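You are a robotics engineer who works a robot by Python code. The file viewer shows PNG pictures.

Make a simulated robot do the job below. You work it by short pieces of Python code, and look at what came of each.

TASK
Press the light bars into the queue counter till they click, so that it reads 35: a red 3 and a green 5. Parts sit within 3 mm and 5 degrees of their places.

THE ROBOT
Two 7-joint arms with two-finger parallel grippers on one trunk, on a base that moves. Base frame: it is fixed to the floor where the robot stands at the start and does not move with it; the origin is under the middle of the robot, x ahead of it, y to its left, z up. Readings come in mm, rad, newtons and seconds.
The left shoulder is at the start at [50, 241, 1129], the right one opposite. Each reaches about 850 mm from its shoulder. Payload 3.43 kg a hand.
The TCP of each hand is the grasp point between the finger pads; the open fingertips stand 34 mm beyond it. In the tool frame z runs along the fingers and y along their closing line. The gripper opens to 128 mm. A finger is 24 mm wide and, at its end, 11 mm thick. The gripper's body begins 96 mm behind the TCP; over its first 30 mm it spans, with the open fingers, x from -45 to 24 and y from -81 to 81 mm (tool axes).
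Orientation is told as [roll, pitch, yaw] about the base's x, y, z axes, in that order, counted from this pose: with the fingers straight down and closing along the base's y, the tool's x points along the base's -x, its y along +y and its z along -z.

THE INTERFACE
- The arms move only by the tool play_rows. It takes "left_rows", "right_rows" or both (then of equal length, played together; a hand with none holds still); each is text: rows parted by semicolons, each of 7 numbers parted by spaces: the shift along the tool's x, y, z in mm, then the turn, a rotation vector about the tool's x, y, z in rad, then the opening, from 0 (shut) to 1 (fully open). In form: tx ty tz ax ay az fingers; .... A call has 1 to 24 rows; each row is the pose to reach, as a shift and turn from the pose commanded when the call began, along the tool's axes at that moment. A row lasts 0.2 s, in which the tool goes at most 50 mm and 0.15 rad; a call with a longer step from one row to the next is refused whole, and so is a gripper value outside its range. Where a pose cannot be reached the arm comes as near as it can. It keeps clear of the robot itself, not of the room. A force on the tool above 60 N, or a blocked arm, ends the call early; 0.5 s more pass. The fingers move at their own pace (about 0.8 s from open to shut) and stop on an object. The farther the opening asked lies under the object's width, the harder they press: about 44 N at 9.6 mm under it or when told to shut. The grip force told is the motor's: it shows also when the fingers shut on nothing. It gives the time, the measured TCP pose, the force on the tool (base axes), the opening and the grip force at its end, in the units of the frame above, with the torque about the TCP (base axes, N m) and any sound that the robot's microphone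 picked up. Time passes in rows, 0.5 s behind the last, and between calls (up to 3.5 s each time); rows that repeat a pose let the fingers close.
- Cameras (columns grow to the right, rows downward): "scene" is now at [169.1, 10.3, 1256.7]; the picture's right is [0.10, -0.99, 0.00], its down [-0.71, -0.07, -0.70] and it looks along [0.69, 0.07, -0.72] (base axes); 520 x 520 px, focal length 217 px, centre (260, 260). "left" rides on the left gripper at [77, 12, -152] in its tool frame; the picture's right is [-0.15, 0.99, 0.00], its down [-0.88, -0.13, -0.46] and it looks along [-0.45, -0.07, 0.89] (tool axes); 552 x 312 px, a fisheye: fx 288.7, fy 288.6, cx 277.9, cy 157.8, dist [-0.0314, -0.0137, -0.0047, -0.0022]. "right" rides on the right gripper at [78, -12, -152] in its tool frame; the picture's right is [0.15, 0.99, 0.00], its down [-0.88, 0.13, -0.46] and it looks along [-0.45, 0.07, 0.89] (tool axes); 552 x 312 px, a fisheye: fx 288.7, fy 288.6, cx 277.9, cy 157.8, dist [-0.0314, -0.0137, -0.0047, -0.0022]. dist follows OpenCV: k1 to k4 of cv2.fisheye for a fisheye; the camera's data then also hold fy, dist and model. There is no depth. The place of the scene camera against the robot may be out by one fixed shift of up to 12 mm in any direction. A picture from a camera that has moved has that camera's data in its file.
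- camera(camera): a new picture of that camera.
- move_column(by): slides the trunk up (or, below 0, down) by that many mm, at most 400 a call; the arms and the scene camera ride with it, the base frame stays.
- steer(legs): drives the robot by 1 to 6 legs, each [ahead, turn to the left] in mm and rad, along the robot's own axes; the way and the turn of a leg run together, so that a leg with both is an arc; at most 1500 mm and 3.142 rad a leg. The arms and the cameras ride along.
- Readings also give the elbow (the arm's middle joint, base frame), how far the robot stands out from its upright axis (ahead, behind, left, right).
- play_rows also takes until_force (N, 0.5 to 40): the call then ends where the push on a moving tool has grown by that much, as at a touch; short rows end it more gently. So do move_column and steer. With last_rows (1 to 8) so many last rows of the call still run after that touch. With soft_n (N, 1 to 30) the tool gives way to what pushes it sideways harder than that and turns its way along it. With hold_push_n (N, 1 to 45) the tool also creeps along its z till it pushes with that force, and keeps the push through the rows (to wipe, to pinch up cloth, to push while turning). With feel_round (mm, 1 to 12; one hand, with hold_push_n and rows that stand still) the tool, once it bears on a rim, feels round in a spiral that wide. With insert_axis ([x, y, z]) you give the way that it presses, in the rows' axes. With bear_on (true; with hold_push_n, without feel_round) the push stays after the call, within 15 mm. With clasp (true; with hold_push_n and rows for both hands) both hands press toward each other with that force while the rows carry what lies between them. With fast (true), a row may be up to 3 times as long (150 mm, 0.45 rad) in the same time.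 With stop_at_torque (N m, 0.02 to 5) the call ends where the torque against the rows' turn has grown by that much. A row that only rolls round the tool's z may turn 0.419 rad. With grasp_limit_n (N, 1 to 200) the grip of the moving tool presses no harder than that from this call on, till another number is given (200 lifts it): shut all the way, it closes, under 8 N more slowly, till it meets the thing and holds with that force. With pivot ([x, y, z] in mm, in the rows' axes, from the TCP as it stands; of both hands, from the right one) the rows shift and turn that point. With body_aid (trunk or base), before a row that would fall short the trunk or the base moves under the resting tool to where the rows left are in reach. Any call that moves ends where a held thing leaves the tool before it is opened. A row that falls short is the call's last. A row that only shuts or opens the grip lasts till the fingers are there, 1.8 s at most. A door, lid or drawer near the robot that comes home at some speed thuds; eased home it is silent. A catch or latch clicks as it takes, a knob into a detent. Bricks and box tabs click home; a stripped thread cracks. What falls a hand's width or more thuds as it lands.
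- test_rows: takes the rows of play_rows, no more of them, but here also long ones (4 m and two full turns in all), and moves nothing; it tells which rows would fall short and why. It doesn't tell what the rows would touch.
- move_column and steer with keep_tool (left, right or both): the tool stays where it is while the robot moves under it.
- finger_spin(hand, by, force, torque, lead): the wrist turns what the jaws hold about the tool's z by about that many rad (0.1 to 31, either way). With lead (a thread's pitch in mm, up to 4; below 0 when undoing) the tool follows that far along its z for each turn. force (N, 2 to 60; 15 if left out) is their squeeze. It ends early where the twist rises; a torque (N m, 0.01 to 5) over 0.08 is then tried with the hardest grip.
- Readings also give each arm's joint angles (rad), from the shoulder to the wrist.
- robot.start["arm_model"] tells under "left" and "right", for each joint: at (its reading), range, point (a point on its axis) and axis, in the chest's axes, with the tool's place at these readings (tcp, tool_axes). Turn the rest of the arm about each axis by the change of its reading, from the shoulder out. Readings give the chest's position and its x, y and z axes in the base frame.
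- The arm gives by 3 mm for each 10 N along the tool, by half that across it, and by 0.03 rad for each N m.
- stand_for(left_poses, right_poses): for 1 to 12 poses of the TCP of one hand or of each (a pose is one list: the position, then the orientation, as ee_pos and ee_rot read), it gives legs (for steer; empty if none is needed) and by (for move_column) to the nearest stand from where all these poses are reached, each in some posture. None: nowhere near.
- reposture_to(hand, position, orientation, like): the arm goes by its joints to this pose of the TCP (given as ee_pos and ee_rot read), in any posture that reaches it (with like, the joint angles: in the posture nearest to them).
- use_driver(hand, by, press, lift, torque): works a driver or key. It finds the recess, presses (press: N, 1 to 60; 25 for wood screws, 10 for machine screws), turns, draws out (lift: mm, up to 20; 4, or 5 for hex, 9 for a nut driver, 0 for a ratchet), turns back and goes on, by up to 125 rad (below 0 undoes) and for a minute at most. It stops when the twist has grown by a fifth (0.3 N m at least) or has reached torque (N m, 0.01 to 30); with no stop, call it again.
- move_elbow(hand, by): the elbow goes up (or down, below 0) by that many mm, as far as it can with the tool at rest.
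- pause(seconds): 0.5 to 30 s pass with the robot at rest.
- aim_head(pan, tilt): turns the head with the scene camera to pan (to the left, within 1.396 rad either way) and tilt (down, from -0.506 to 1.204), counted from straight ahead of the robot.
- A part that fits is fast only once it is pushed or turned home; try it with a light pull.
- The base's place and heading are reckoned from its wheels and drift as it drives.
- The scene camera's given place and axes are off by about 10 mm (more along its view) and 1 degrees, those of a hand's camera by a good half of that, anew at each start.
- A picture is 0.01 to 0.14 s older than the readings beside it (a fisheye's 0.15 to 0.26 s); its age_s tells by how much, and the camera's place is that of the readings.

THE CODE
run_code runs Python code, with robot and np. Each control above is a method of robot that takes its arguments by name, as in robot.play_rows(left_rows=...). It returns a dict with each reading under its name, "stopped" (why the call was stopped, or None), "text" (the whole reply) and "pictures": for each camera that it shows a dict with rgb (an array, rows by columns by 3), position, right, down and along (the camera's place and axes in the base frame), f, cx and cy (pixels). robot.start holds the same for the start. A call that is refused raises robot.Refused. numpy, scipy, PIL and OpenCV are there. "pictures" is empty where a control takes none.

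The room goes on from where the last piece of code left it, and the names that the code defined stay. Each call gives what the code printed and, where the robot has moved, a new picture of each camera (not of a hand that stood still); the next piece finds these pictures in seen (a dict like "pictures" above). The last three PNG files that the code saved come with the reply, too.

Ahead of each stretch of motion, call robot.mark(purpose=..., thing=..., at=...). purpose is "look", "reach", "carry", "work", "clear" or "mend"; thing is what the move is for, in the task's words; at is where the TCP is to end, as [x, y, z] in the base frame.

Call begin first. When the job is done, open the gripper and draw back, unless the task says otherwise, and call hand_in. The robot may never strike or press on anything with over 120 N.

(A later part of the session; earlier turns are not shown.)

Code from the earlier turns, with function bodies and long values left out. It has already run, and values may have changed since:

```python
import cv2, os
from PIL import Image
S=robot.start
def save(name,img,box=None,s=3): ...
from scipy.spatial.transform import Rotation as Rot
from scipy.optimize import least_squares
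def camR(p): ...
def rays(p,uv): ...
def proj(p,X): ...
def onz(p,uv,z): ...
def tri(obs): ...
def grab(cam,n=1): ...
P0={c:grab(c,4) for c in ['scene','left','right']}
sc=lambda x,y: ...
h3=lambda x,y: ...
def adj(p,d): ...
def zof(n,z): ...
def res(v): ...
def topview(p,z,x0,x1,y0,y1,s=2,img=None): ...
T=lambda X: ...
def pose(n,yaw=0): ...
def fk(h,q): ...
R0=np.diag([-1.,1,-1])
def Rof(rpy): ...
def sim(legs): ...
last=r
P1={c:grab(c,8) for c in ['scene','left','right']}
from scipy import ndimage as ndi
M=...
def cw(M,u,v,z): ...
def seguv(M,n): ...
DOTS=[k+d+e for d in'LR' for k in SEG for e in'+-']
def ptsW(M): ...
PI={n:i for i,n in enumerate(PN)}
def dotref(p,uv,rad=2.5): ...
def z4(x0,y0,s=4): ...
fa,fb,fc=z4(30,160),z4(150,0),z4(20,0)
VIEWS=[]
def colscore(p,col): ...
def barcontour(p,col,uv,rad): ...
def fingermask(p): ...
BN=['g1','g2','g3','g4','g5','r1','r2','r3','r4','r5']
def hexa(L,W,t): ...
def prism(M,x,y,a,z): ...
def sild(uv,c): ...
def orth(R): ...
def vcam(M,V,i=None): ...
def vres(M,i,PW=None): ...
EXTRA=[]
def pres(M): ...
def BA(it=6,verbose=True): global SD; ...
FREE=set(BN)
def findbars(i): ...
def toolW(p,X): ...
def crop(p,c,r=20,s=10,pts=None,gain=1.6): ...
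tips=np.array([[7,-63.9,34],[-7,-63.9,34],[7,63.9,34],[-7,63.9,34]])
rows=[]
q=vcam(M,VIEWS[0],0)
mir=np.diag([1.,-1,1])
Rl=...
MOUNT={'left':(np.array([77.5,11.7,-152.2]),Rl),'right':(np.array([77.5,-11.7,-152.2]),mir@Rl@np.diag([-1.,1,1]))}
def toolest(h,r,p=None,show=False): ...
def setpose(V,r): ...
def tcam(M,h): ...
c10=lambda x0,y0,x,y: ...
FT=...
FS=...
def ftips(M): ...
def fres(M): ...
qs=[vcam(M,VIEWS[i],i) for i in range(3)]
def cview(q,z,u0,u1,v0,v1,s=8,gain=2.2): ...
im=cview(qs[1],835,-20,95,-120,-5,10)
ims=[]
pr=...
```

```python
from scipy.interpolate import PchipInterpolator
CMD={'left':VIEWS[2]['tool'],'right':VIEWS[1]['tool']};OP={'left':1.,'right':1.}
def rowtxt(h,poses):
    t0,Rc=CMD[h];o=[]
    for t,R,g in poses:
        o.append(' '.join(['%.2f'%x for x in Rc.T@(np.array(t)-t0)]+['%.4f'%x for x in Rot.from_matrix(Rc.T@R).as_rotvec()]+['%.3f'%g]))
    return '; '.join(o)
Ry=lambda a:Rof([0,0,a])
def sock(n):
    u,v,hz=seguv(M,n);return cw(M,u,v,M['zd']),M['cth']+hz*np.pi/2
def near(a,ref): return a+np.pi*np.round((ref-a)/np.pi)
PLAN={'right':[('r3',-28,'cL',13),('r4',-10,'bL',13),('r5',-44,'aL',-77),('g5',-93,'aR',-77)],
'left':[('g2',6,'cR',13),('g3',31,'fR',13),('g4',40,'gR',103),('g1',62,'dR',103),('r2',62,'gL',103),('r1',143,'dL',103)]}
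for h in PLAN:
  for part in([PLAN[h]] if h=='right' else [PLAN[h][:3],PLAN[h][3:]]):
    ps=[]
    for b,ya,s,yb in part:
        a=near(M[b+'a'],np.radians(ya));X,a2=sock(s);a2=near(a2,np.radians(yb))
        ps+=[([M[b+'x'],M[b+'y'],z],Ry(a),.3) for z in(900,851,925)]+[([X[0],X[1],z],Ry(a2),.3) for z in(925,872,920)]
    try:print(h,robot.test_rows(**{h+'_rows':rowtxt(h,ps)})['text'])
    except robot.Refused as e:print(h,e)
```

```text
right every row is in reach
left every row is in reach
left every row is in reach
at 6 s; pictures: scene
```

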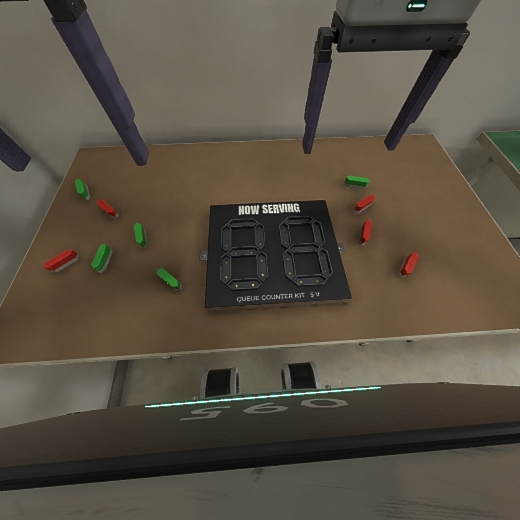

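```python
def yawof(R): return Rot.from_matrix(R@R0).as_euler('xyz')[2]
def dense(h,t1,R1,g1,up=0.,down=0.,gwin=(0,.8)):
    t0,Rc=CMD[h];t1=np.array(t1,float);s=np.linspace(0,1,400)[:,None]
    if up or down:
        c1=t0+[0,0,up] if up else t0+(t1+[0,0,down]-t0)/2
        c2=t1+[0,0,down] if down else t1+(c1-t1)/2
    else:c1=t0+(t1-t0)/3;c2=t0+(t1-t0)*2/3
    Pp=(1-s)**3*t0+3*s*(1-s)**2*c1+3*s*s*(1-s)*c2+s**3*t1
    s=s[:,0];w=3*s*s-2*s**3 if (up or down) else s
    rv=Rot.from_matrix(Rc.T@R1).as_rotvec()
    g=OP[h]+(g1-OP[h])*np.clip((s-gwin[0])/(gwin[1]-gwin[0]),0,1)
    return Pp,w[:,None]*rv,g
def cost(D,v=42.,wv=.135):
    return np.r_[0,np.cumsum(np.maximum(np.linalg.norm(np.diff(D[0],axis=0),axis=1)/v,np.linalg.norm(np.diff(D[1],axis=0),axis=1)/wv)+1e-9)]
def nrows(D,**k): return max(3,int(np.ceil(cost(D,**k)[-1]+1.6)))
def sample(h,D,n,**k):
    c=cost(D,**k);sp=np.ones(n);sp[[0,-1]]=.4
    if n>4:sp[[1,-2]]=.8
    cs=np.cumsum(sp)/sp.sum()*c[-1];ip=lambda A:np.array([np.interp(cs,c,A[:,j]) for j in range(A.shape[1])]).T
    return [(t,CMD[h][1]@Rot.from_rotvec(r).as_matrix(),g[0]) for t,r,g in zip(ip(D[0]),ip(D[1]),ip(D[2][:,None]))]
SKIP=('joint','elbow','trunk','robot x','stands','chest','head pan')
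def play(ps,**kw):
    global last
    r=robot.play_rows(**{h+'_rows':rowtxt(h,p) for h,p in ps.items()},**kw);last=r
    oth=[h for h in('left','right') if h not in ps]
    print(' | '.join(l for l in r['text'].split('\n') if not any(s in l.split(':')[0] for s in SKIP) and not any(l.startswith(o+'_') for o in oth)),'| stopped:',r['stopped'],'| chest z',r['chest position'][2],[r[h+'_elbow'] for h in ps])
    for h,p in ps.items():CMD[h]=(np.array(p[-1][0],float),p[-1][1]);OP[h]=p[-1][2]
    return r
def go(Ds,**kw):
    n=max(nrows(D) for D in Ds.values())
    return play({h:sample(h,D,n) for h,D in Ds.items()},**kw)
def barpose(b,ya,z): return np.array([M[b+'x'],M[b+'y'],z]),Ry(near(M[b+'a'],np.radians(ya)))
def finddots(i):
    V=VIEWS[i];q=vcam(M,V,i);p=V['p'];PW=ptsW(M);uv=proj(q,PW);V['pts']={};H,W=p['rgb'].shape[:2]
    bad=fingermask(p)|ndi.binary_dilation((colscore(p,'g')>18)|(colscore(p,'r')>18),iterations=5)
    for n in DOTS:
        u=uv[PI[n]]
        if n[:2] in FILLED or not(8<u[0]<W-8 and 6<u[1]<(222 if V['cam']=='left' else 240 if V['cam']=='right' else 380)):continue
        rad=max(2,2.3*p['f']/np.linalg.norm(PW[PI[n]]-q['position'])+.8)
        u2,pk=dotref(p,u,rad)
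        if u2 is None or pk<7 or np.linalg.norm(u2-u)>rad+1:continue
        x,y=u2.round().astype(int);c=p['rgbf'][y,x]
        if bad[y,x] or c[0]<c[2]+6:continue
        V['pts'][n]=u2
FILLED=set()
def addview(h,n=5):
    p=grab(h,n);V=dict(cam=h,p=p,stand=1,pts={},bars={},sg=1.3);setpose(V,last);VIEWS.append(V);i=len(VIEWS)-1
    finddots(i);findbars(i);print('view',i,sorted(V['pts']),sorted(V['bars']),'cmd',CMD[h][0],np.degrees(yawof(CMD[h][1])));return i
def overlay(i,name,s=3,extra=None,box=None):
    V=VIEWS[i];q=vcam(M,V,i);im=cv2.resize(np.clip(V['p']['rgbf']*1.3,0,255).astype(np.uint8),None,fx=s,fy=s,interpolation=cv2.INTER_CUBIC)
    def dots(uv,c,r=2):
        for u in uv:cv2.circle(im,(int((u[0]+.5)*s),int((u[1]+.5)*s)),r,c,-1)
    for n,c in V['bars'].items():dots(c,(255,255,255),1);dots(proj(q,prism(M,M[n+'x'],M[n+'y'],M[n+'a'],M['zb'])),(0,255,255))
    dots(V['pts'].values(),(255,0,255),3);dots(proj(q,ptsW(M)),(0,255,255),1)
    if extra is not None:
        for uv,c in extra:dots(uv,c)
    if box:im=im[box[1]*s:box[3]*s,box[0]*s:box[2]*s]
    Image.fromarray(im).save(name)
fl=lambda x:[round(float(a),1) for a in x]
GO=0.28
tr=barpose('r3',-28,895);tl=barpose('g2',6,895)
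robot.mark(purpose="reach",thing="red light bar (right hand) and green light bar (left hand)",at=fl(tr[0]))
go({'right':dense('right',*tr,GO,down=50),'left':dense('left',*tl,GO,down=50)})
i1=addview('right');i2=addview('left')
BA(5)
for n in BN:print(n,round(M[n+'x'],1),round(M[n+'y'],1),round(np.degrees(M[n+'a']),1))
overlay(i1,'a.png');overlay(i2,'b.png')
```

```text
t: 9.1 | left_ee_pos: [616.2, 296.8, 894.8] | left_ee_rot: [-0.003, -0.002, 0.113] | left_ft_force: [-1.2, -0.6, -0.4] | left_moment: [-0.02, -0.02, 0.0] | left_width: 34.7 | left_grasp_force: 0.0 | right_ee_pos: [714.0, -347.0, 893.4] | right_ee_rot: [0.001, 0.0, -0.486] | right_ft_force: [0.2, -0.7, 0.6] | right_moment: [-0.04, -0.02, 0.03] | right_width: 35.7 | right_grasp_force: 0.1 | stopped: None | chest z 1129.9 [[561.4, -607.8, 1126.7], [354.3, 443.3, 1126.6]]
   right [ 714.  -347.   893.4] [  0.06   0.   -27.85]
   right [ 713.95 -346.64  894.03] [  0.05  -0.03 -27.83]
   right [ 714.07 -346.77  894.76] [  0.13  -0.02 -27.92]
view 6 ['aR+', 'bR+', 'bR-', 'cR+', 'gR+', 'gR-'] ['r3', 'r4'] cmd [ 711.75 -346.53  895.  ] -27.73441671461555
   left [616.2 296.8 894.8] [-0.17 -0.11  6.47]
   left [616.7  298.12 895.53] [-0.22 -0.15  6.36]
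   left [616.49 295.27 894.36] [-0.3  -0.07  6.35]
view 7 ['dL+', 'dL-', 'gL+', 'gL-'] ['g1', 'g2', 'r1'] cmd [616.76 296.87 895.  ] 6.500760088327751
rms [1.36 0.29 0.67 0.8  0.38 0.44 0.7  0.36 0.25]
{'cx': (687.072, 0.566), 'cy': (-60.855, 0.362), 'cth': (0.236, 0.001), 'zd': (828.935, 1.547), 'pu': (71.789, 0.13), 'pv': (71.898, 0.167), 'D': (62.862, 0.094), 's': (15.889, 0.055), 'zc': (824.758, 1.628), 'u0': (-109.517, 0.398), 'u1': (137.619, 0.483), 'hv': (139.002, 0.313), 'zb': (827.837, 1.566), 'L': (29.432, 0.155), 'W': (7.494, 0.063), 'tip': (7.44, 0.264), 'hc': (14.875, 0.249), 'dx': (4.416, 0.72), 'dy': (-1.747, 1.028), 'dth': (-0.005, 0.001)}
scene [-10.46  -2.49  11.42  -0.68  -0.2   -0.71] [0.98 1.16 1.33 0.11 0.1  0.08]
left [-2.37  1.95 -7.97 -0.9  -0.16 -0.32] [0.38 0.74 1.49 0.11 0.08 0.07]
right [-1.38 -1.3   7.9   0.37  0.51  0.08] [0.31 0.71 1.44 0.11 0.07 0.07]
g1 593.9 138.7 62.0
g2 616.7 296.5 6.4
g3 683.9 240.2 30.9
g4 791.4 445.4 39.8
g5 937.4 -244.4 -93.2
r1 595.1 376.7 -36.5
r2 743.0 351.6 62.2
r3 711.5 -345.0 -27.5
r4 779.8 -259.3 -10.3
r5 866.0 -260.4 -43.7
at 9 s; pictures: scene, right, left, a.png, b.png
```

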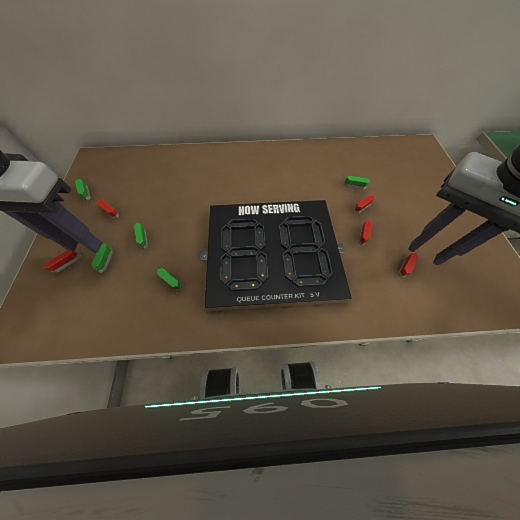

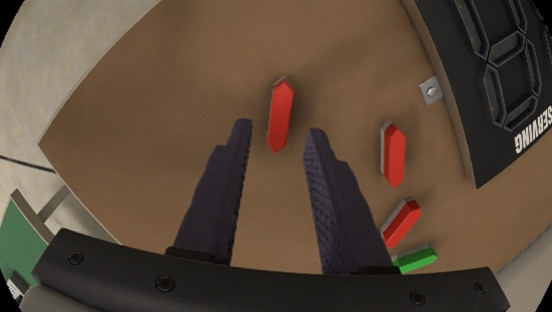

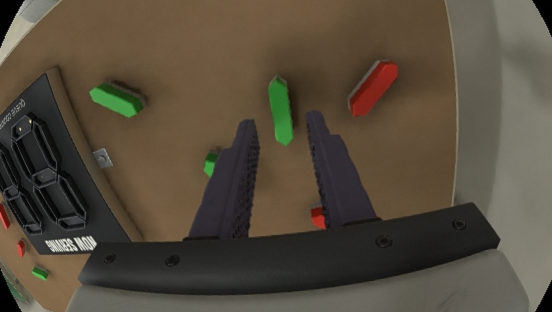

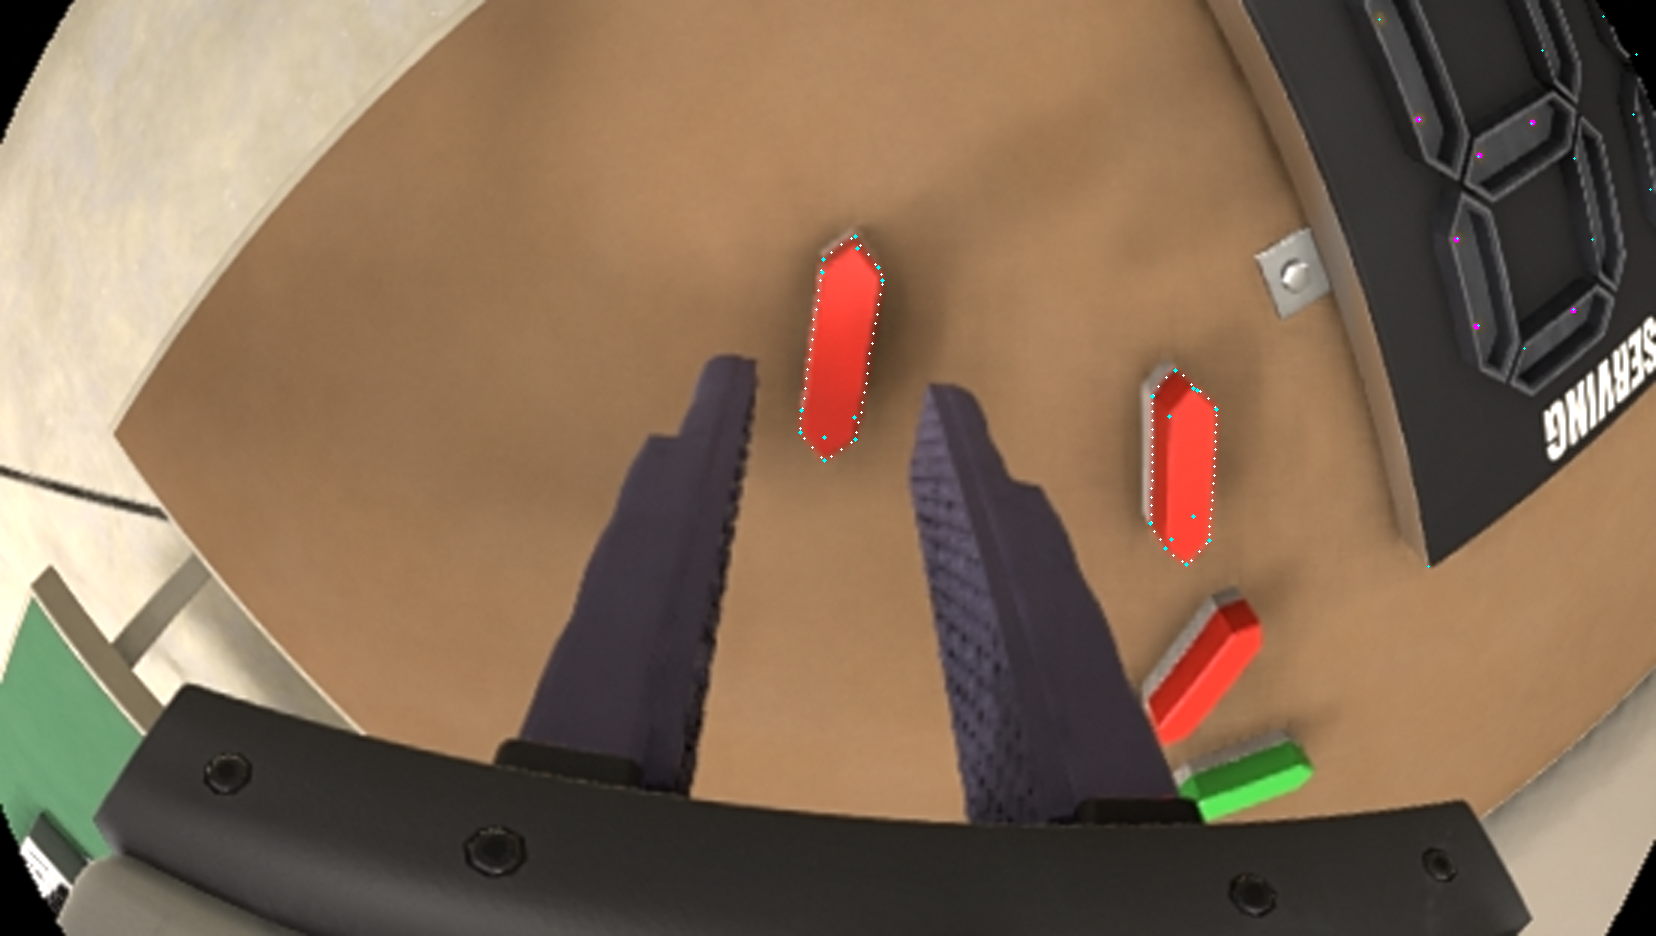

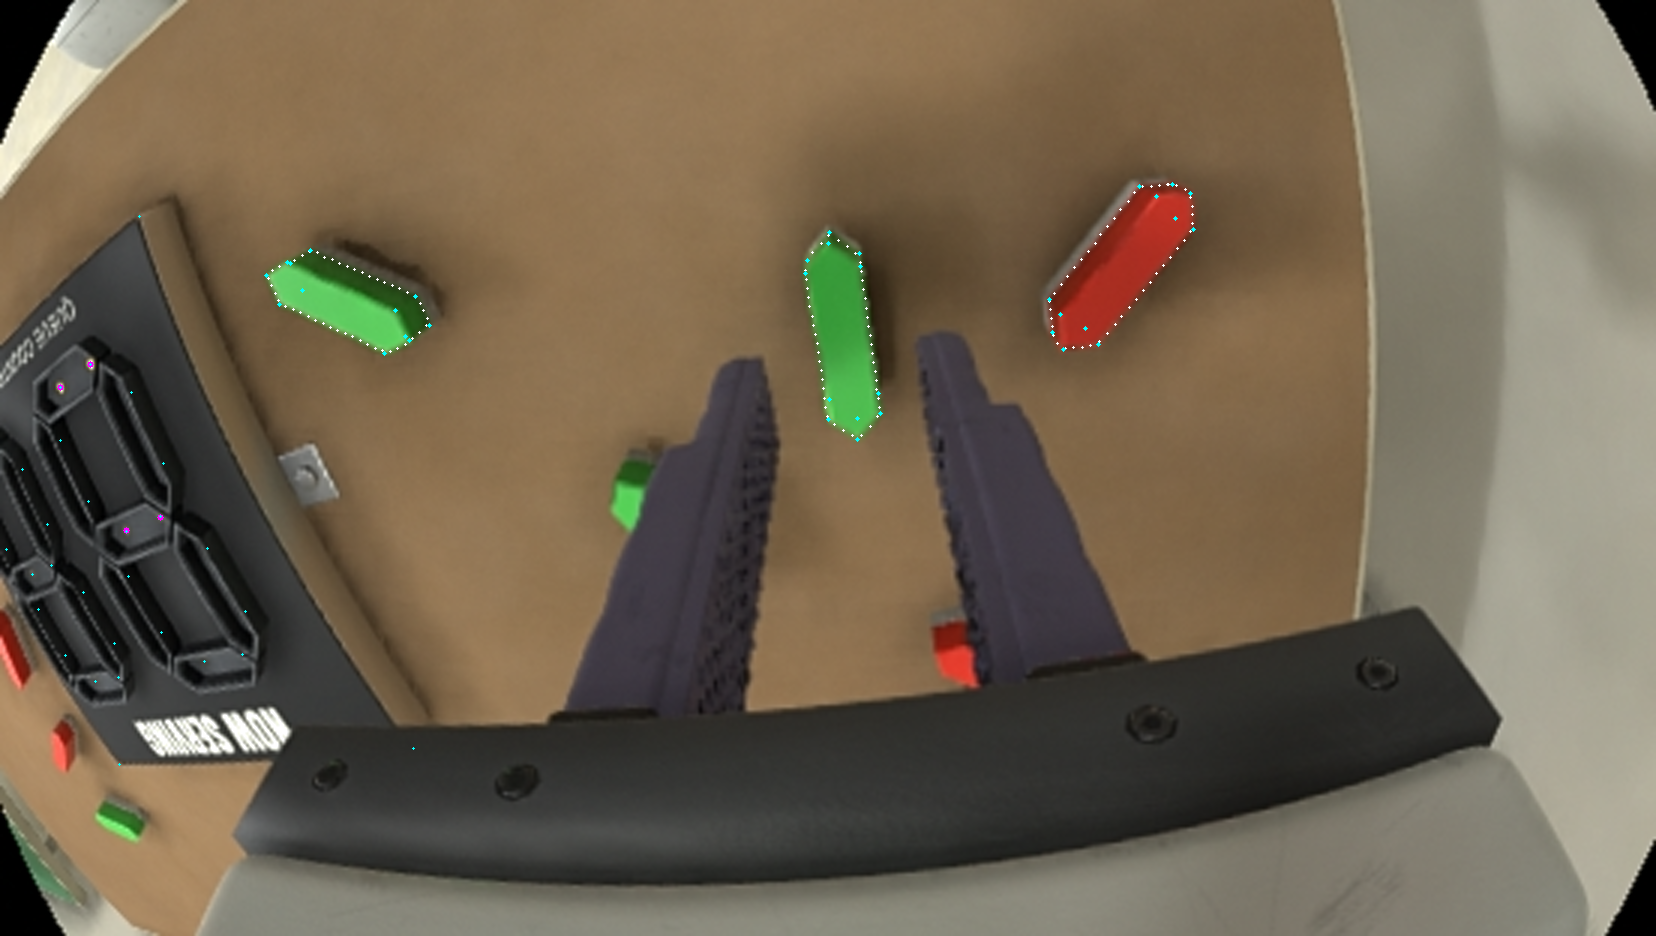

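```python
def toolfit(i):
    V=VIEWS[i];q=vcam(M,V,i);c=tcam(M,V['cam']);R=camR(q)@camR(c).T
    return q['position']-R@c['position'],R
def sync(i): CMD[VIEWS[i]['cam']]=toolfit(i)
GRIP=10.5
def grasp(h,b,ya,i):
    sync(i);t,R=barpose(b,ya,M['zb']+M['fz']-GRIP)
    robot.mark(purpose="reach",thing=('red' if b[0]=='r' else 'green')+" light bar",at=fl(t))
    ps=sample(h,dense(h,t,R,OP[h],down=20),4)+[(t,R,OP[h]),(t,R,0.)]
    FREE.discard(b)
    return play({h:ps})
def inhand(h,col,p,name=None):
    c=tcam(M,h);uv=proj(c,[[0,0,M['fz']-GRIP]])[0]
    p=dict(p);p.pop('fm',None)
    ct=barcontour(p,col,uv,8)
    def pr(v):
        X=prism(M,v[0],v[1],v[3],0);X[:,2]=v[2]-X[:,2];return X
    so=least_squares(lambda v:np.r_[sild(proj(c,pr(v)),ct),v[1]/1.,(v[2]-M['fz']+GRIP)/1.5,v[3]/.02],[0,0,M['fz']-GRIP,0],loss='soft_l1',diff_step=None)
    print('in hand x,y,ztop,deg',so.x*[1,1,1,57.3],'rms',np.sqrt(np.mean(so.fun**2)).round(2),len(ct))
    if name:Image.fromarray(np.hstack([crop(p,uv,55,8,proj(c,pr(so.x)),1.3),crop(p,uv,55,8,ct,1.3)])).save(name)
    return so.x
r=grasp('right','r3',-28,i1)
p=grab('right',4);toolest('right',last,p,True);print(CMD['right'][0])
ih=inhand('right','r',p,'a.png')
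```

```text
t: 11.2 | right_ee_pos: [712.4, -340.2, 859.0] | right_ee_rot: [0.014, -0.004, -0.477] | right_ft_force: [2.9, 6.1, 17.5] | right_mean force: [0.75, -0.6, 18.43] | right_moment: [0.23, 0.08, -0.04] | right_width: 0.0 | right_grasp_force: 34.5 | stopped: None | chest z 1130.4 [[563.2, -603.5, 1119.2]]
   right [ 712.4 -340.2  859. ] [  0.8   -0.23 -27.33]
   right [ 712.8  -340.03  859.72] [  0.69  -0.24 -27.13]
   right [ 711.69 -337.89  858.07] [  0.81  -0.21 -27.14]
[ 711.51 -344.95  851.32]
Traceback (most recent call last):
  File "code15", line 25, in <module>
    ih=inhand('right','r',p,'a.png')
  File "code15", line 19, in inhand
    so=least_squares(lambda v:np.r_[sild(proj(c,pr(v)),ct),v[1]/1.,(v[2]-M['fz']+GRIP)/1.5,v[3]/.02],[0,0,M['fz']-GRIP,0],loss='soft_l1',diff_step=None)
  File "code15", line 19, in <lambda>
    so=least_squares(lambda v:np.r_[sild(proj(c,pr(v)),ct),v[1]/1.,(v[2]-M['fz']+GRIP)/1.5,v[3]/.02],[0,0,M['fz']-GRIP,0],loss='soft_l1',diff_step=None)
                                    ~~~~^^^^^^^^^^^^^^^^^^
  File "code9", line 92, in sild
    return ((c[:,None,:]-hv[None])*nn[None]).sum(2).max(1)
             ~^^^^^^^^^^
TypeError: 'NoneType' object is not subscriptable
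at 11 s; pictures: scene, right
```

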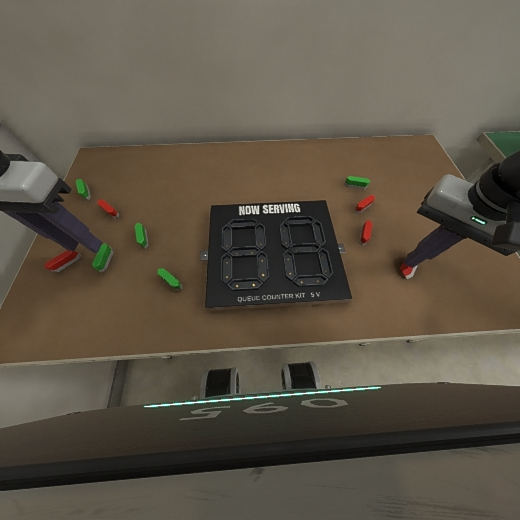

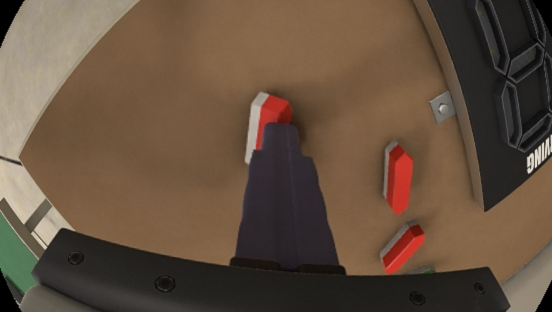

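```python
i3=addview('right');BA(2,False);print(toolfit(i3)[0])
s2=grab('scene',8)
q=vcam(M,VIEWS[i3],i3)
qs2=vcam(M,dict(cam='scene',p=s2,stand=1,pn=VIEWS[0]['pn'],Rn=VIEWS[0]['Rn']),0)
pr=prism(M,M['r3x'],M['r3y'],M['r3a'],M['zb']);b=pr[:6].copy();b[:,2]=M['zb']-25;X=np.r_[pr[:6],b]
Image.fromarray(crop(q,(275,130),50,12,proj(q,X),1.3)).save('a.png')
Image.fromarray(np.hstack([crop(qs2,(412,264),22,18,proj(qs2,X),1.5),crop(qs[0],(412,264),22,18,proj(qs2,X),1.5)])).save('b.png')
print(last['text'])
```

```text
right [ 712.4 -340.2  859. ] [  0.8   -0.23 -27.33]
   right [ 712.8  -340.03  859.72] [  0.69  -0.24 -27.13]
   right [ 711.69 -337.89  858.07] [  0.81  -0.21 -27.14]
view 8 ['bR+', 'bR-', 'cR+', 'cR-', 'gR+', 'gR-'] ['r4'] cmd [ 711.51 -344.95  851.32] -27.451322574900004
rms [1.37 0.29 0.67 0.8  0.38 0.44 0.7  0.37 0.25 0.46]
[ 712.31 -339.47  858.37]
t: 11.2
left_ee_pos: [616.2, 298.5, 895.8]
left_ee_rot: [-0.005, -0.002, 0.113]
left_ft_force: [-0.1, -0.1, 0.4]
left_mean force: [0.02, 0.02, -0.19]
left_moment: [-0.02, 0.01, -0.04]
left_width: 34.7
left_grasp_force: 0.0
left_joint angles: [1.536, 1.218, -1.527, 2.025, -1.574, 1.581, -2.464]
left_elbow: [348.4, 442.7, 1126.3]
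right_ee_pos: [712.4, -340.2, 859.0]
right_ee_rot: [0.014, -0.004, -0.477]
right_ft_force: [2.9, 6.1, 17.5]
right_mean force: [0.75, -0.6, 18.43]
right_moment: [0.23, 0.08, -0.04]
right_width: 0.0
right_grasp_force: 34.5
right_joint angles: [1.429, 1.368, -1.55, 2.244, -1.67, 1.484, -1.548]
right_elbow: [563.2, -603.5, 1119.2]
right joints allow a turn about the tool's z of: [4.538, -1.396]
trunk travel left (down, up): [-301.0, 100.0]
robot x, y, heading: [307.6, -109.0, 0.24]
stands out: [445.0, 280.0, 589.0, 602.0]
chest position: [305.9, -108.6, 1130.4]
chest axes: [[0.9712, 0.2384, 0.0009], [-0.2384, 0.9712, -0.0013], [-0.0011, 0.001, 1.0]]
head pan, tilt: [-0.08, 1.079]
at 11 s; pictures: a.png, b.png
```

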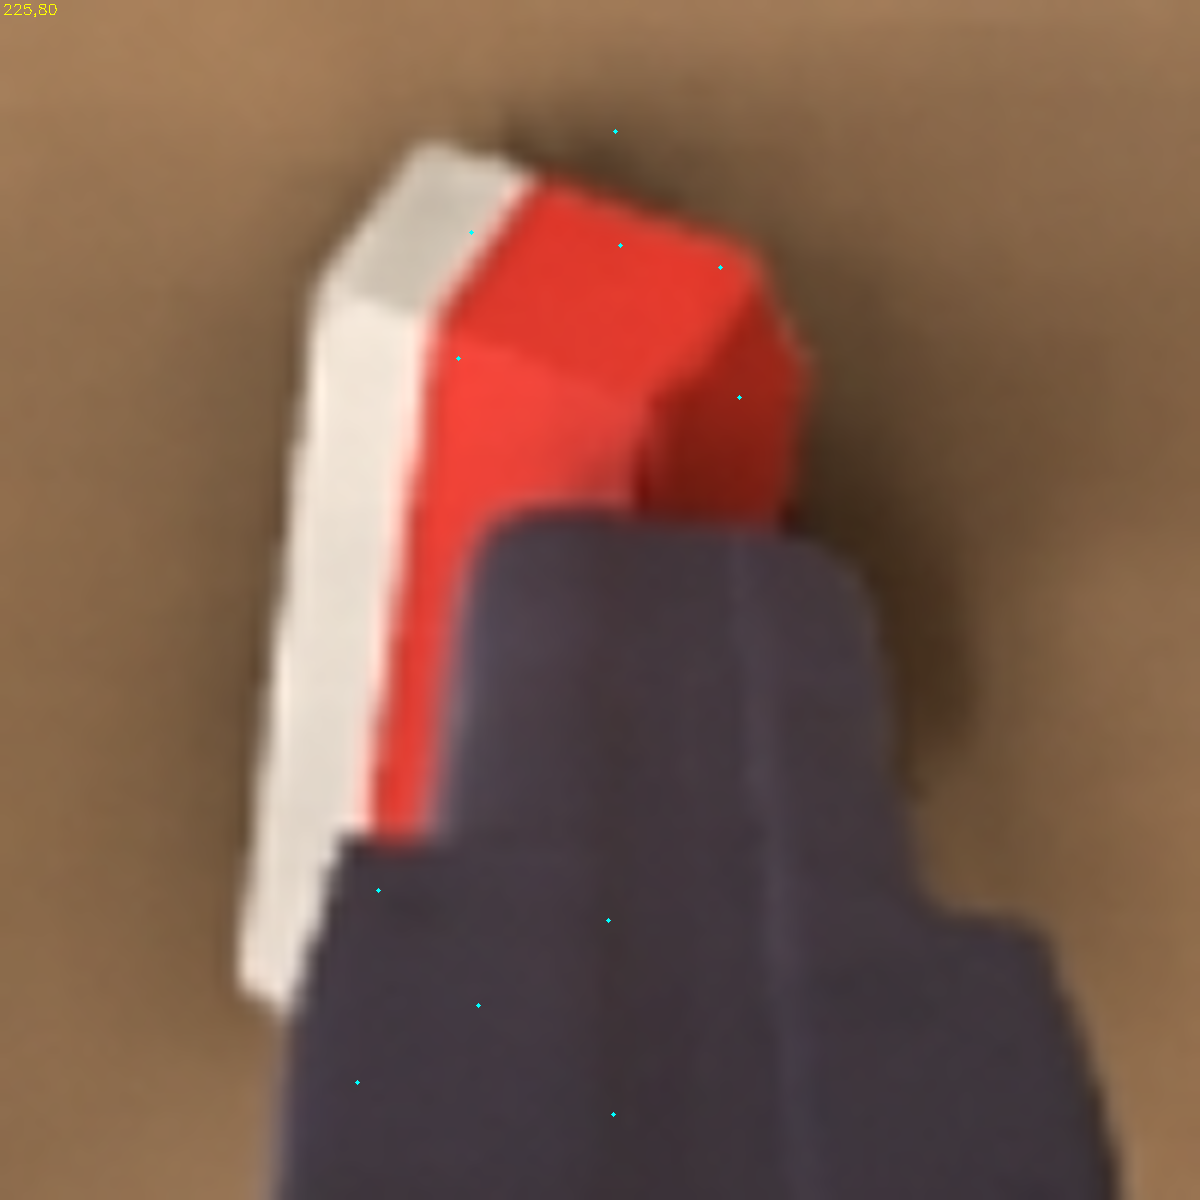

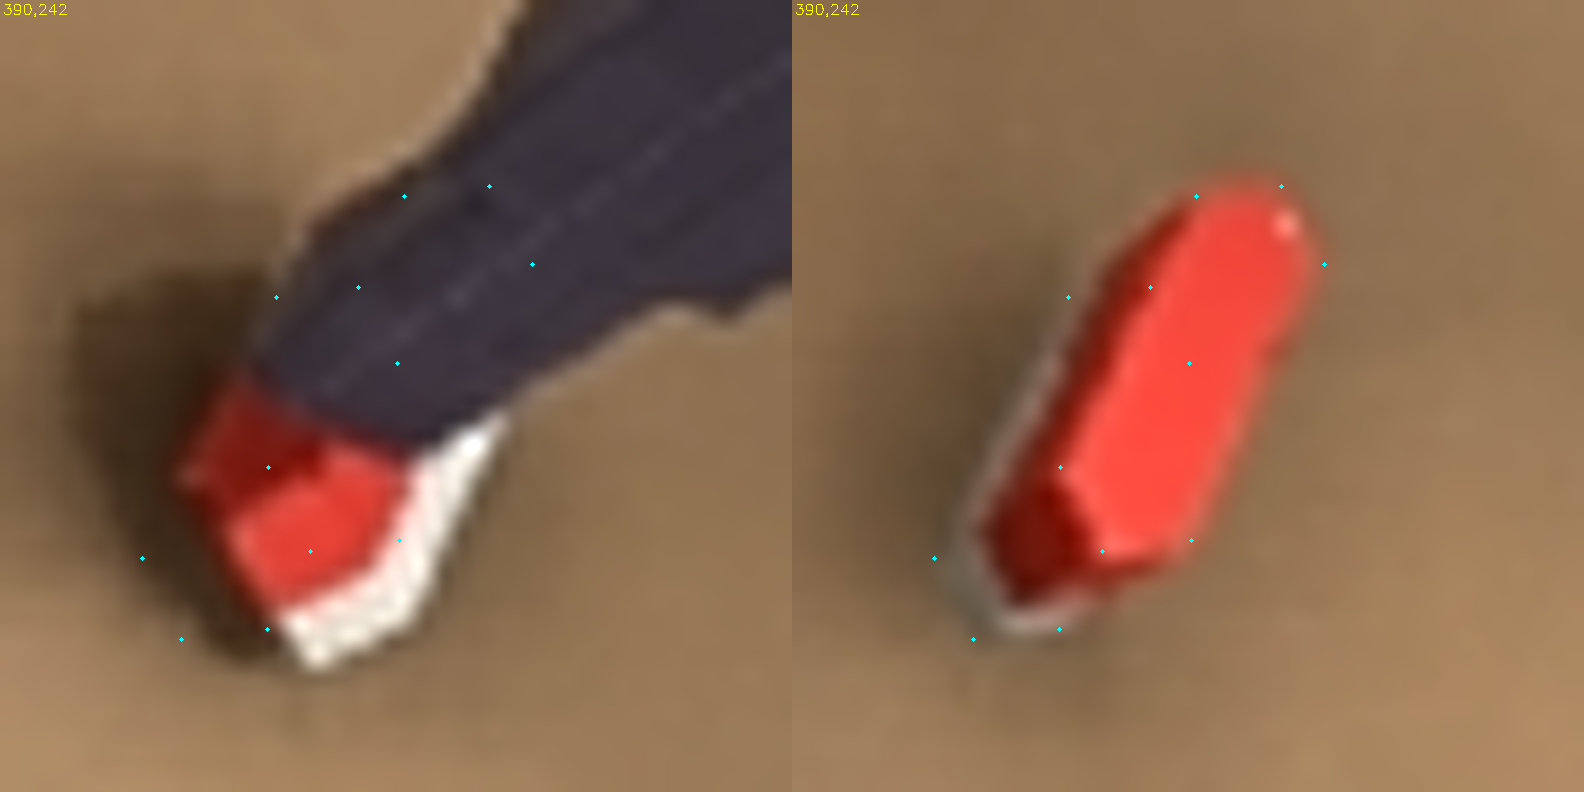

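```python
f12=z4(225,80,12);f18=z4(390,242,18)
oh=[('tb',(428,142)),('tc',(540,178)),('tt',(757,258)),('mb',(320,282)),('mc',(437,322)),('mt',(655,397)),('pt',(810,365)),('fb',(238,990))]
os_=[('tb',(318,670)),('tc',(280,618)),('tt',(228,525)),('mb',(412,625)),('mc',(378,570)),('pt',(178,475))]
def bv(n,H,hc,L,W):
    xy={'t':(-L,0),'m':(-L+W,-W),'p':(-L+W,W),'f':(L-W,-W)}[n[0]];return [xy[0],xy[1],{'t':0,'c':-hc,'b':-H}[n[1]]]
def rs(v):
    R=Rot.from_euler('xyz',v[3:6]).as_matrix();o=[]
    for ob,f,qq,sg in[(oh,f12,q,.5),(os_,f18,qs2,.5)]:
        o+=list(((proj(qq,np.array([bv(n,*v[6:10]) for n,_ in ob])@R.T+v[:3])-np.array([f(*a) for _,a in ob]))/sg).ravel())
    return np.r_[o,(v[8]-29.5)/.3,(v[9]-7.5)/.2,v[4]/.02]
so=least_squares(rs,[M['r3x'],M['r3y'],822,-.8,0,M['r3a'],24,15,29.5,7.5]);v=so.x
print(v[:3],np.degrees(v[3:6]),v[6:],so.fun)
R=Rot.from_euler('xyz',v[3:6]).as_matrix();t3,R3=toolfit(i3)
Rb=Rot.from_euler('z',M['r3a']).as_matrix()
for nm,c in[('top-',[0,-7.5,0]),('top+',[0,7.5,0]),('bot-',[0,-7.5,-v[6]]),('bot+',[0,7.5,-v[6]])]:
    X=R@c+v[:3];print(nm,X,'tool',R3.T@(X-t3),'orig',Rb.T@(X-[M['r3x'],M['r3y'],0]))
print('tip in orig',Rb.T@(t3+R3@[0,0,34]-[M['r3x'],M['r3y'],0]))
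sv=dict(CMD),dict(OP)
sync(i1);OP['right']=.28;t,R=barpose('r3',-28,M['zb']+M['fz']-GRIP)
print(rowtxt('right',sample('right',dense('right',t,R,.28,down=20),4)+[(t,R,.28),(t,R,0.)]))
CMD.update(sv[0]);OP.update(sv[1])
```

```text
[ 715.43 -338.39  825.19] [-52.05  -0.76 -27.38] [23.29 14.92 29.69  7.39] [-0.54  0.03 -0.11  0.21  0.15 -1.03  0.4   0.   -0.1   0.17 -0.07  0.98  0.22 -0.32 -0.23 -0.46 -0.55 -0.59  0.33 -0.31  0.06  0.04 -0.6  -0.61 -0.12 -0.08
  0.7   0.27  0.63 -0.57 -0.67]
top- [ 713.24 -342.45  831.1 ] tool [-2.07 -2.57 27.25] orig [  0.32   2.87 831.1 ]
top+ [ 717.62 -334.33  819.27] tool [-2.21  6.5  39.19] orig [  0.46  12.1  819.27]
bot- [ 704.96 -358.85  816.77] tool [ -2.13 -21.12  41.33] orig [  0.54 -15.49 816.77]
bot+ [ 709.34 -350.73  804.95] tool [ -2.27 -12.05  53.28] orig [  0.68  -6.27 804.95]
tip in orig [ -1.74   5.52 824.37]
0.80 0.26 6.13 0.0001 0.0000 -0.0006 0.280; 2.35 0.76 21.49 0.0009 0.0000 -0.0045 0.280; 3.02 0.97 36.93 0.0015 0.0001 -0.0071 0.280; 3.07 0.97 43.12 0.0016 0.0001 -0.0073 0.280; 3.07 0.97 43.12 0.0016 0.0001 -0.0073 0.280; 3.07 0.97 43.12 0.0016 0.0001 -0.0073 0.000
at 11 s; pictures: none, as the robot has not moved
```

```python
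t0,Rc=CMD['right'];yv=Rc[:,1]
path=[(-1.5,2.0),(-3.5,3.8),(-6,4.7),(-9,5.0),(-12,5.0),(-14.5,5.0),(-16.5,5.2)]
ps=[(t0+yv*a+[0,0,b],Rc,0.) for a,b in path]
robot.mark(purpose="mend",thing="tipped red light bar",at=fl(ps[-1][0]))
play({'right':ps})
i4=addview('right');BA(2,False);print(toolfit(i4)[0])
s3=grab('scene',6)
Image.fromarray(np.hstack([crop(VIEWS[i4]['p'],(275,130),50,8,None,1.3),crop(s3,(412,264),25,16,None,1.5)])).save('a.png')
```

```text
t: 12.7 | right_ee_pos: [703.2, -358.1, 859.0] | right_ee_rot: [-0.002, -0.001, -0.477] | right_ft_force: [-0.9, -1.8, 5.0] | right_moment: [-0.07, 0.05, -0.03] | right_width: 0.0 | right_grasp_force: 33.8 | stopped: None | chest z 1129.4 [[543.4, -613.6, 1119.9]]
   right [ 703.2 -358.1  859. ] [ -0.11  -0.06 -27.33]
   right [ 703.79 -357.52  859.39] [ -0.02  -0.19 -27.26]
   right [ 701.26 -357.65  860.08] [  0.04  -0.12 -27.34]
view 9 ['cR+', 'cR-', 'gR+'] ['r4'] cmd [ 703.9  -359.59  856.52] -27.451322574900004
rms [1.36 0.29 0.67 0.8  0.38 0.44 0.7  0.37 0.25 0.47 0.66]
[ 703.54 -357.2   860.11]
at 13 s; pictures: scene, right, a.png
```

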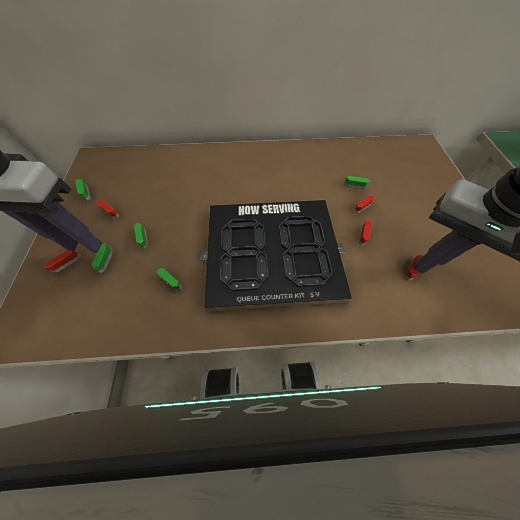

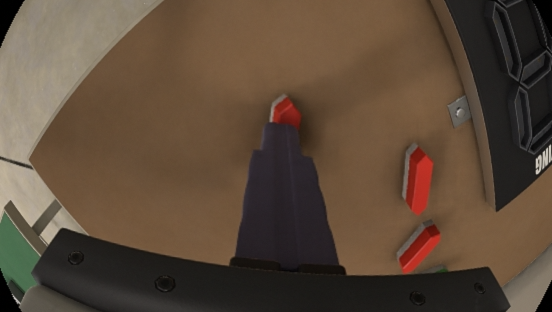

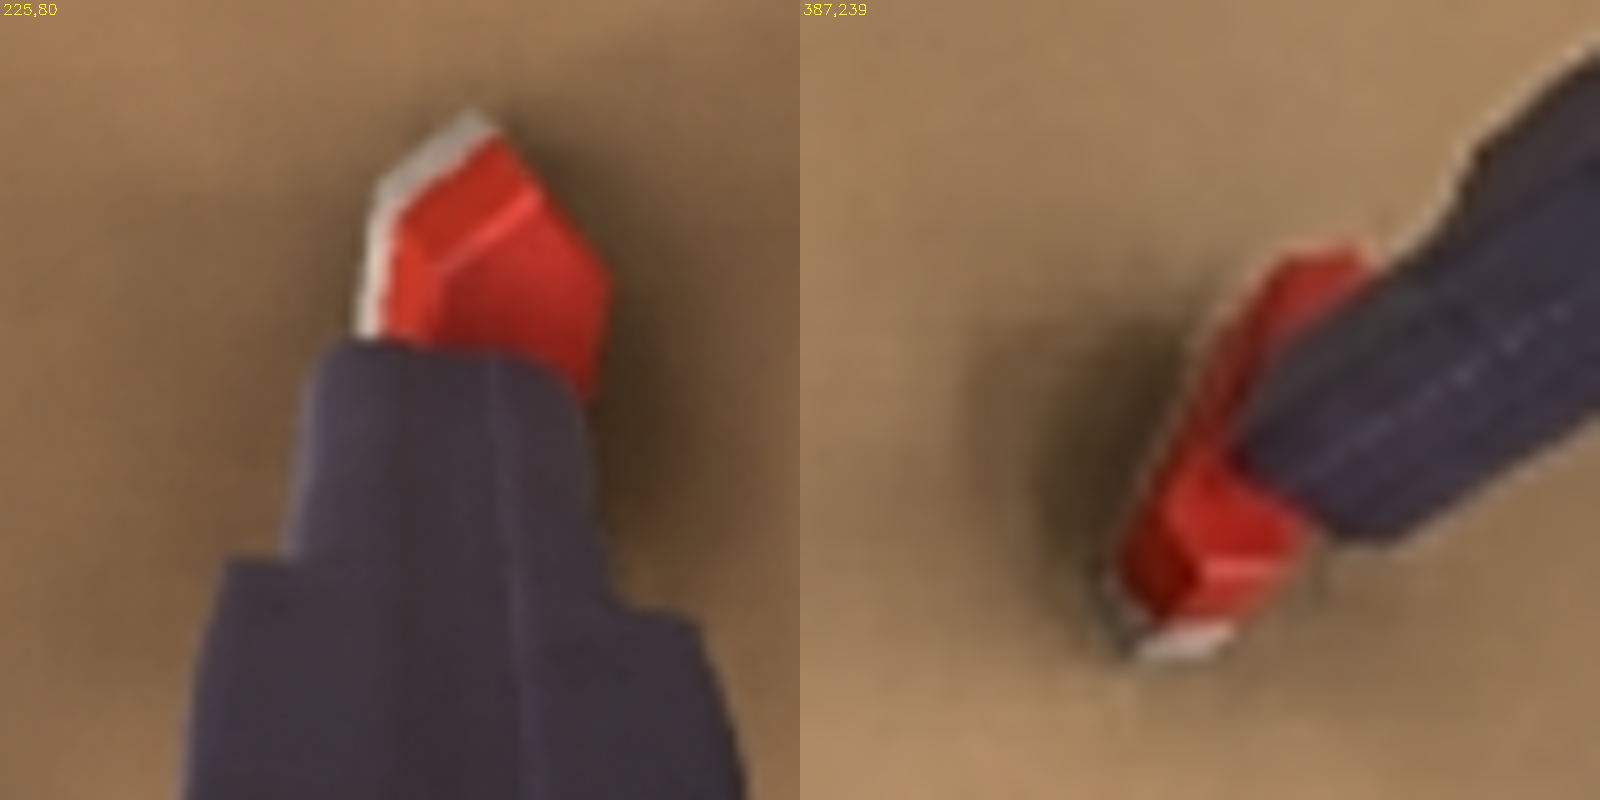

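```python
t0,Rc=CMD['right'];yv=Rc[:,1]
ps=[(t0+yv*a+[0,0,b],Rc,g) for a,b,g in[(-2,0,0),(-3.5,.5,0),(-4,3,0),(-2,8,0),(0,12,GO),(0,12,GO)]]
robot.mark(purpose="mend",thing="tipped red light bar",at=fl(ps[-1][0]))
play({'right':ps})
FT2={'right':(35.7,[0,2,3],np.array([h3(757,360),h3(930,383),h3(909,478)])),'left':(34.7,[0,2,1],np.array([h3(762,357),h3(917,337),h3(779,440)]))}
def fres(M):
    o=[[(M['fz']-34)/.3,(M['fy']-64.4)/.25]]
    q=vcam(M,VIEWS[0],0)
    for h,i in[('left',2),('right',1)]:
        c=tcam(M,h)
        o.append(((proj(c,ftips(M))-FT[h])/np.array([[.5,.5],[.5,1.5],[.5,.5],[.5,1.5]])).ravel())
        w,ix,uv=FT2[h];F=ftips(M);F[:,1]-=np.sign(F[:,1])*(127.8-w)/2
        o.append(((proj(c,F[ix])-uv)/np.array([[.6,.6],[.6,.6],[.6,3]])).ravel())
        t,R=VIEWS[i]['tool'];o.append((proj(q,ftips(M)[FS[h][0]]@R.T+t)-FS[h][1]).ravel()/1.5)
    return np.concatenate(o)
EXTRA[:]=[fres]
def pres(M):
    o=[M['dx']/10,M['dy']/10,M['dth']/.02]
    for c,a,b in[('scene',9,.015),('left',4,.008),('right',4,.008)]:
        o+=[M[c+str(k)]/(a if k<2 else 3*a if k==2 else b) for k in range(6)]
    for f in EXTRA:o+=list(f(M))
    return np.array(o)
def newbar(n,x,y,a): M[n+'x'],M[n+'y'],M[n+'a']=x,y,a;FREE.add(n)
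newbar('r3b',M['r3x']-13.8*yv[0],M['r3y']-13.8*yv[1],M['r3a'])
i5=addview('right');BA(5);print(M['fw'],M['fy'],M['fz'],fres(M))
for n in sorted(FREE):print(n,round(M[n+'x'],1),round(M[n+'y'],1),round(np.degrees(M[n+'a']),1))
print(toolfit(i5)[0]);overlay(i5,'a.png')
```

```text
t: 14.4 | right_ee_pos: [702.1, -358.6, 869.7] | right_ee_rot: [0.0, -0.001, -0.477] | right_ft_force: [0.4, 0.3, 0.6] | right_moment: [-0.02, -0.01, 0.01] | right_width: 36.0 | right_grasp_force: 0.1 | stopped: None | chest z 1129.5 [[539.9, -615.2, 1123.0]]
   right [ 702.1 -358.6  869.7] [  0.    -0.06 -27.33]
   right [ 703.23 -358.11  869.99] [  0.13  -0.13 -27.27]
   right [ 700.46 -358.81  870.3 ] [  0.02  -0.   -27.31]
view 10 ['bR+', 'bR-', 'cR+', 'cR-', 'gR+'] ['r3b', 'r4'] cmd [ 703.9  -359.59  868.52] -27.451322574900004
rms [1.16 0.31 0.66 0.8  0.38 0.45 0.7  0.36 0.26 0.46 0.64 0.51]
{'cx': (687.981, 0.444), 'cy': (-60.829, 0.3), 'cth': (0.236, 0.001), 'zd': (826.326, 0.774), 'pu': (71.815, 0.116), 'pv': (71.96, 0.152), 'D': (62.901, 0.082), 's': (15.883, 0.048), 'zc': (822.154, 0.932), 'u0': (-109.517, 0.392), 'u1': (137.644, 0.472), 'hv': (139.08, 0.297), 'zb': (825.17, 0.802), 'L': (29.466, 0.141), 'W': (7.46, 0.053), 'tip': (7.268, 0.222), 'hc': (14.87, 0.223), 'dx': (4.243, 0.683), 'dy': (-2.245, 0.998), 'dth': (-0.004, 0.001)}
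scene [-11.81  -3.64  12.15  -0.69  -0.24  -0.7 ] [0.93 0.95 0.8  0.11 0.09 0.08]
left [-2.32  1.52 -5.06 -0.89 -0.17 -0.35] [0.34 0.51 0.76 0.11 0.08 0.07]
right [-1.46 -1.89 10.92  0.33  0.53  0.14] [0.25 0.44 0.7  0.09 0.06 0.06]
11.307814141557017 65.0019909077559 34.0182139606274 [ 0.06  2.41  0.32 -0.92  0.43 -0.41 -1.08  0.88 -0.39  1.39 -0.35  0.36  0.07 -0.   -0.8   0.32 -5.48  0.73 -5.09  0.63  0.04 -0.1   0.24  0.13  0.36  0.22
 -0.1   1.62 -0.36 -0.43  0.13 -0.8  -0.67 -0.22 -0.52  0.32  0.59 -0.31 -0.4   0.13 -0.03  0.42 -0.35  0.3 ]
g1 594.8 138.9 62.1
g2 617.6 296.8 6.4
g3 684.8 240.4 30.9
g4 792.3 445.7 39.8
g5 938.4 -244.5 -93.1
r1 596.0 376.9 -36.6
r2 744.0 352.0 62.2
r3b 707.2 -358.4 -27.2
r4 780.5 -259.4 -10.5
r5 867.0 -260.5 -43.7
[ 701.71 -359.2   869.89]
at 14 s; pictures: scene, right, a.png
```

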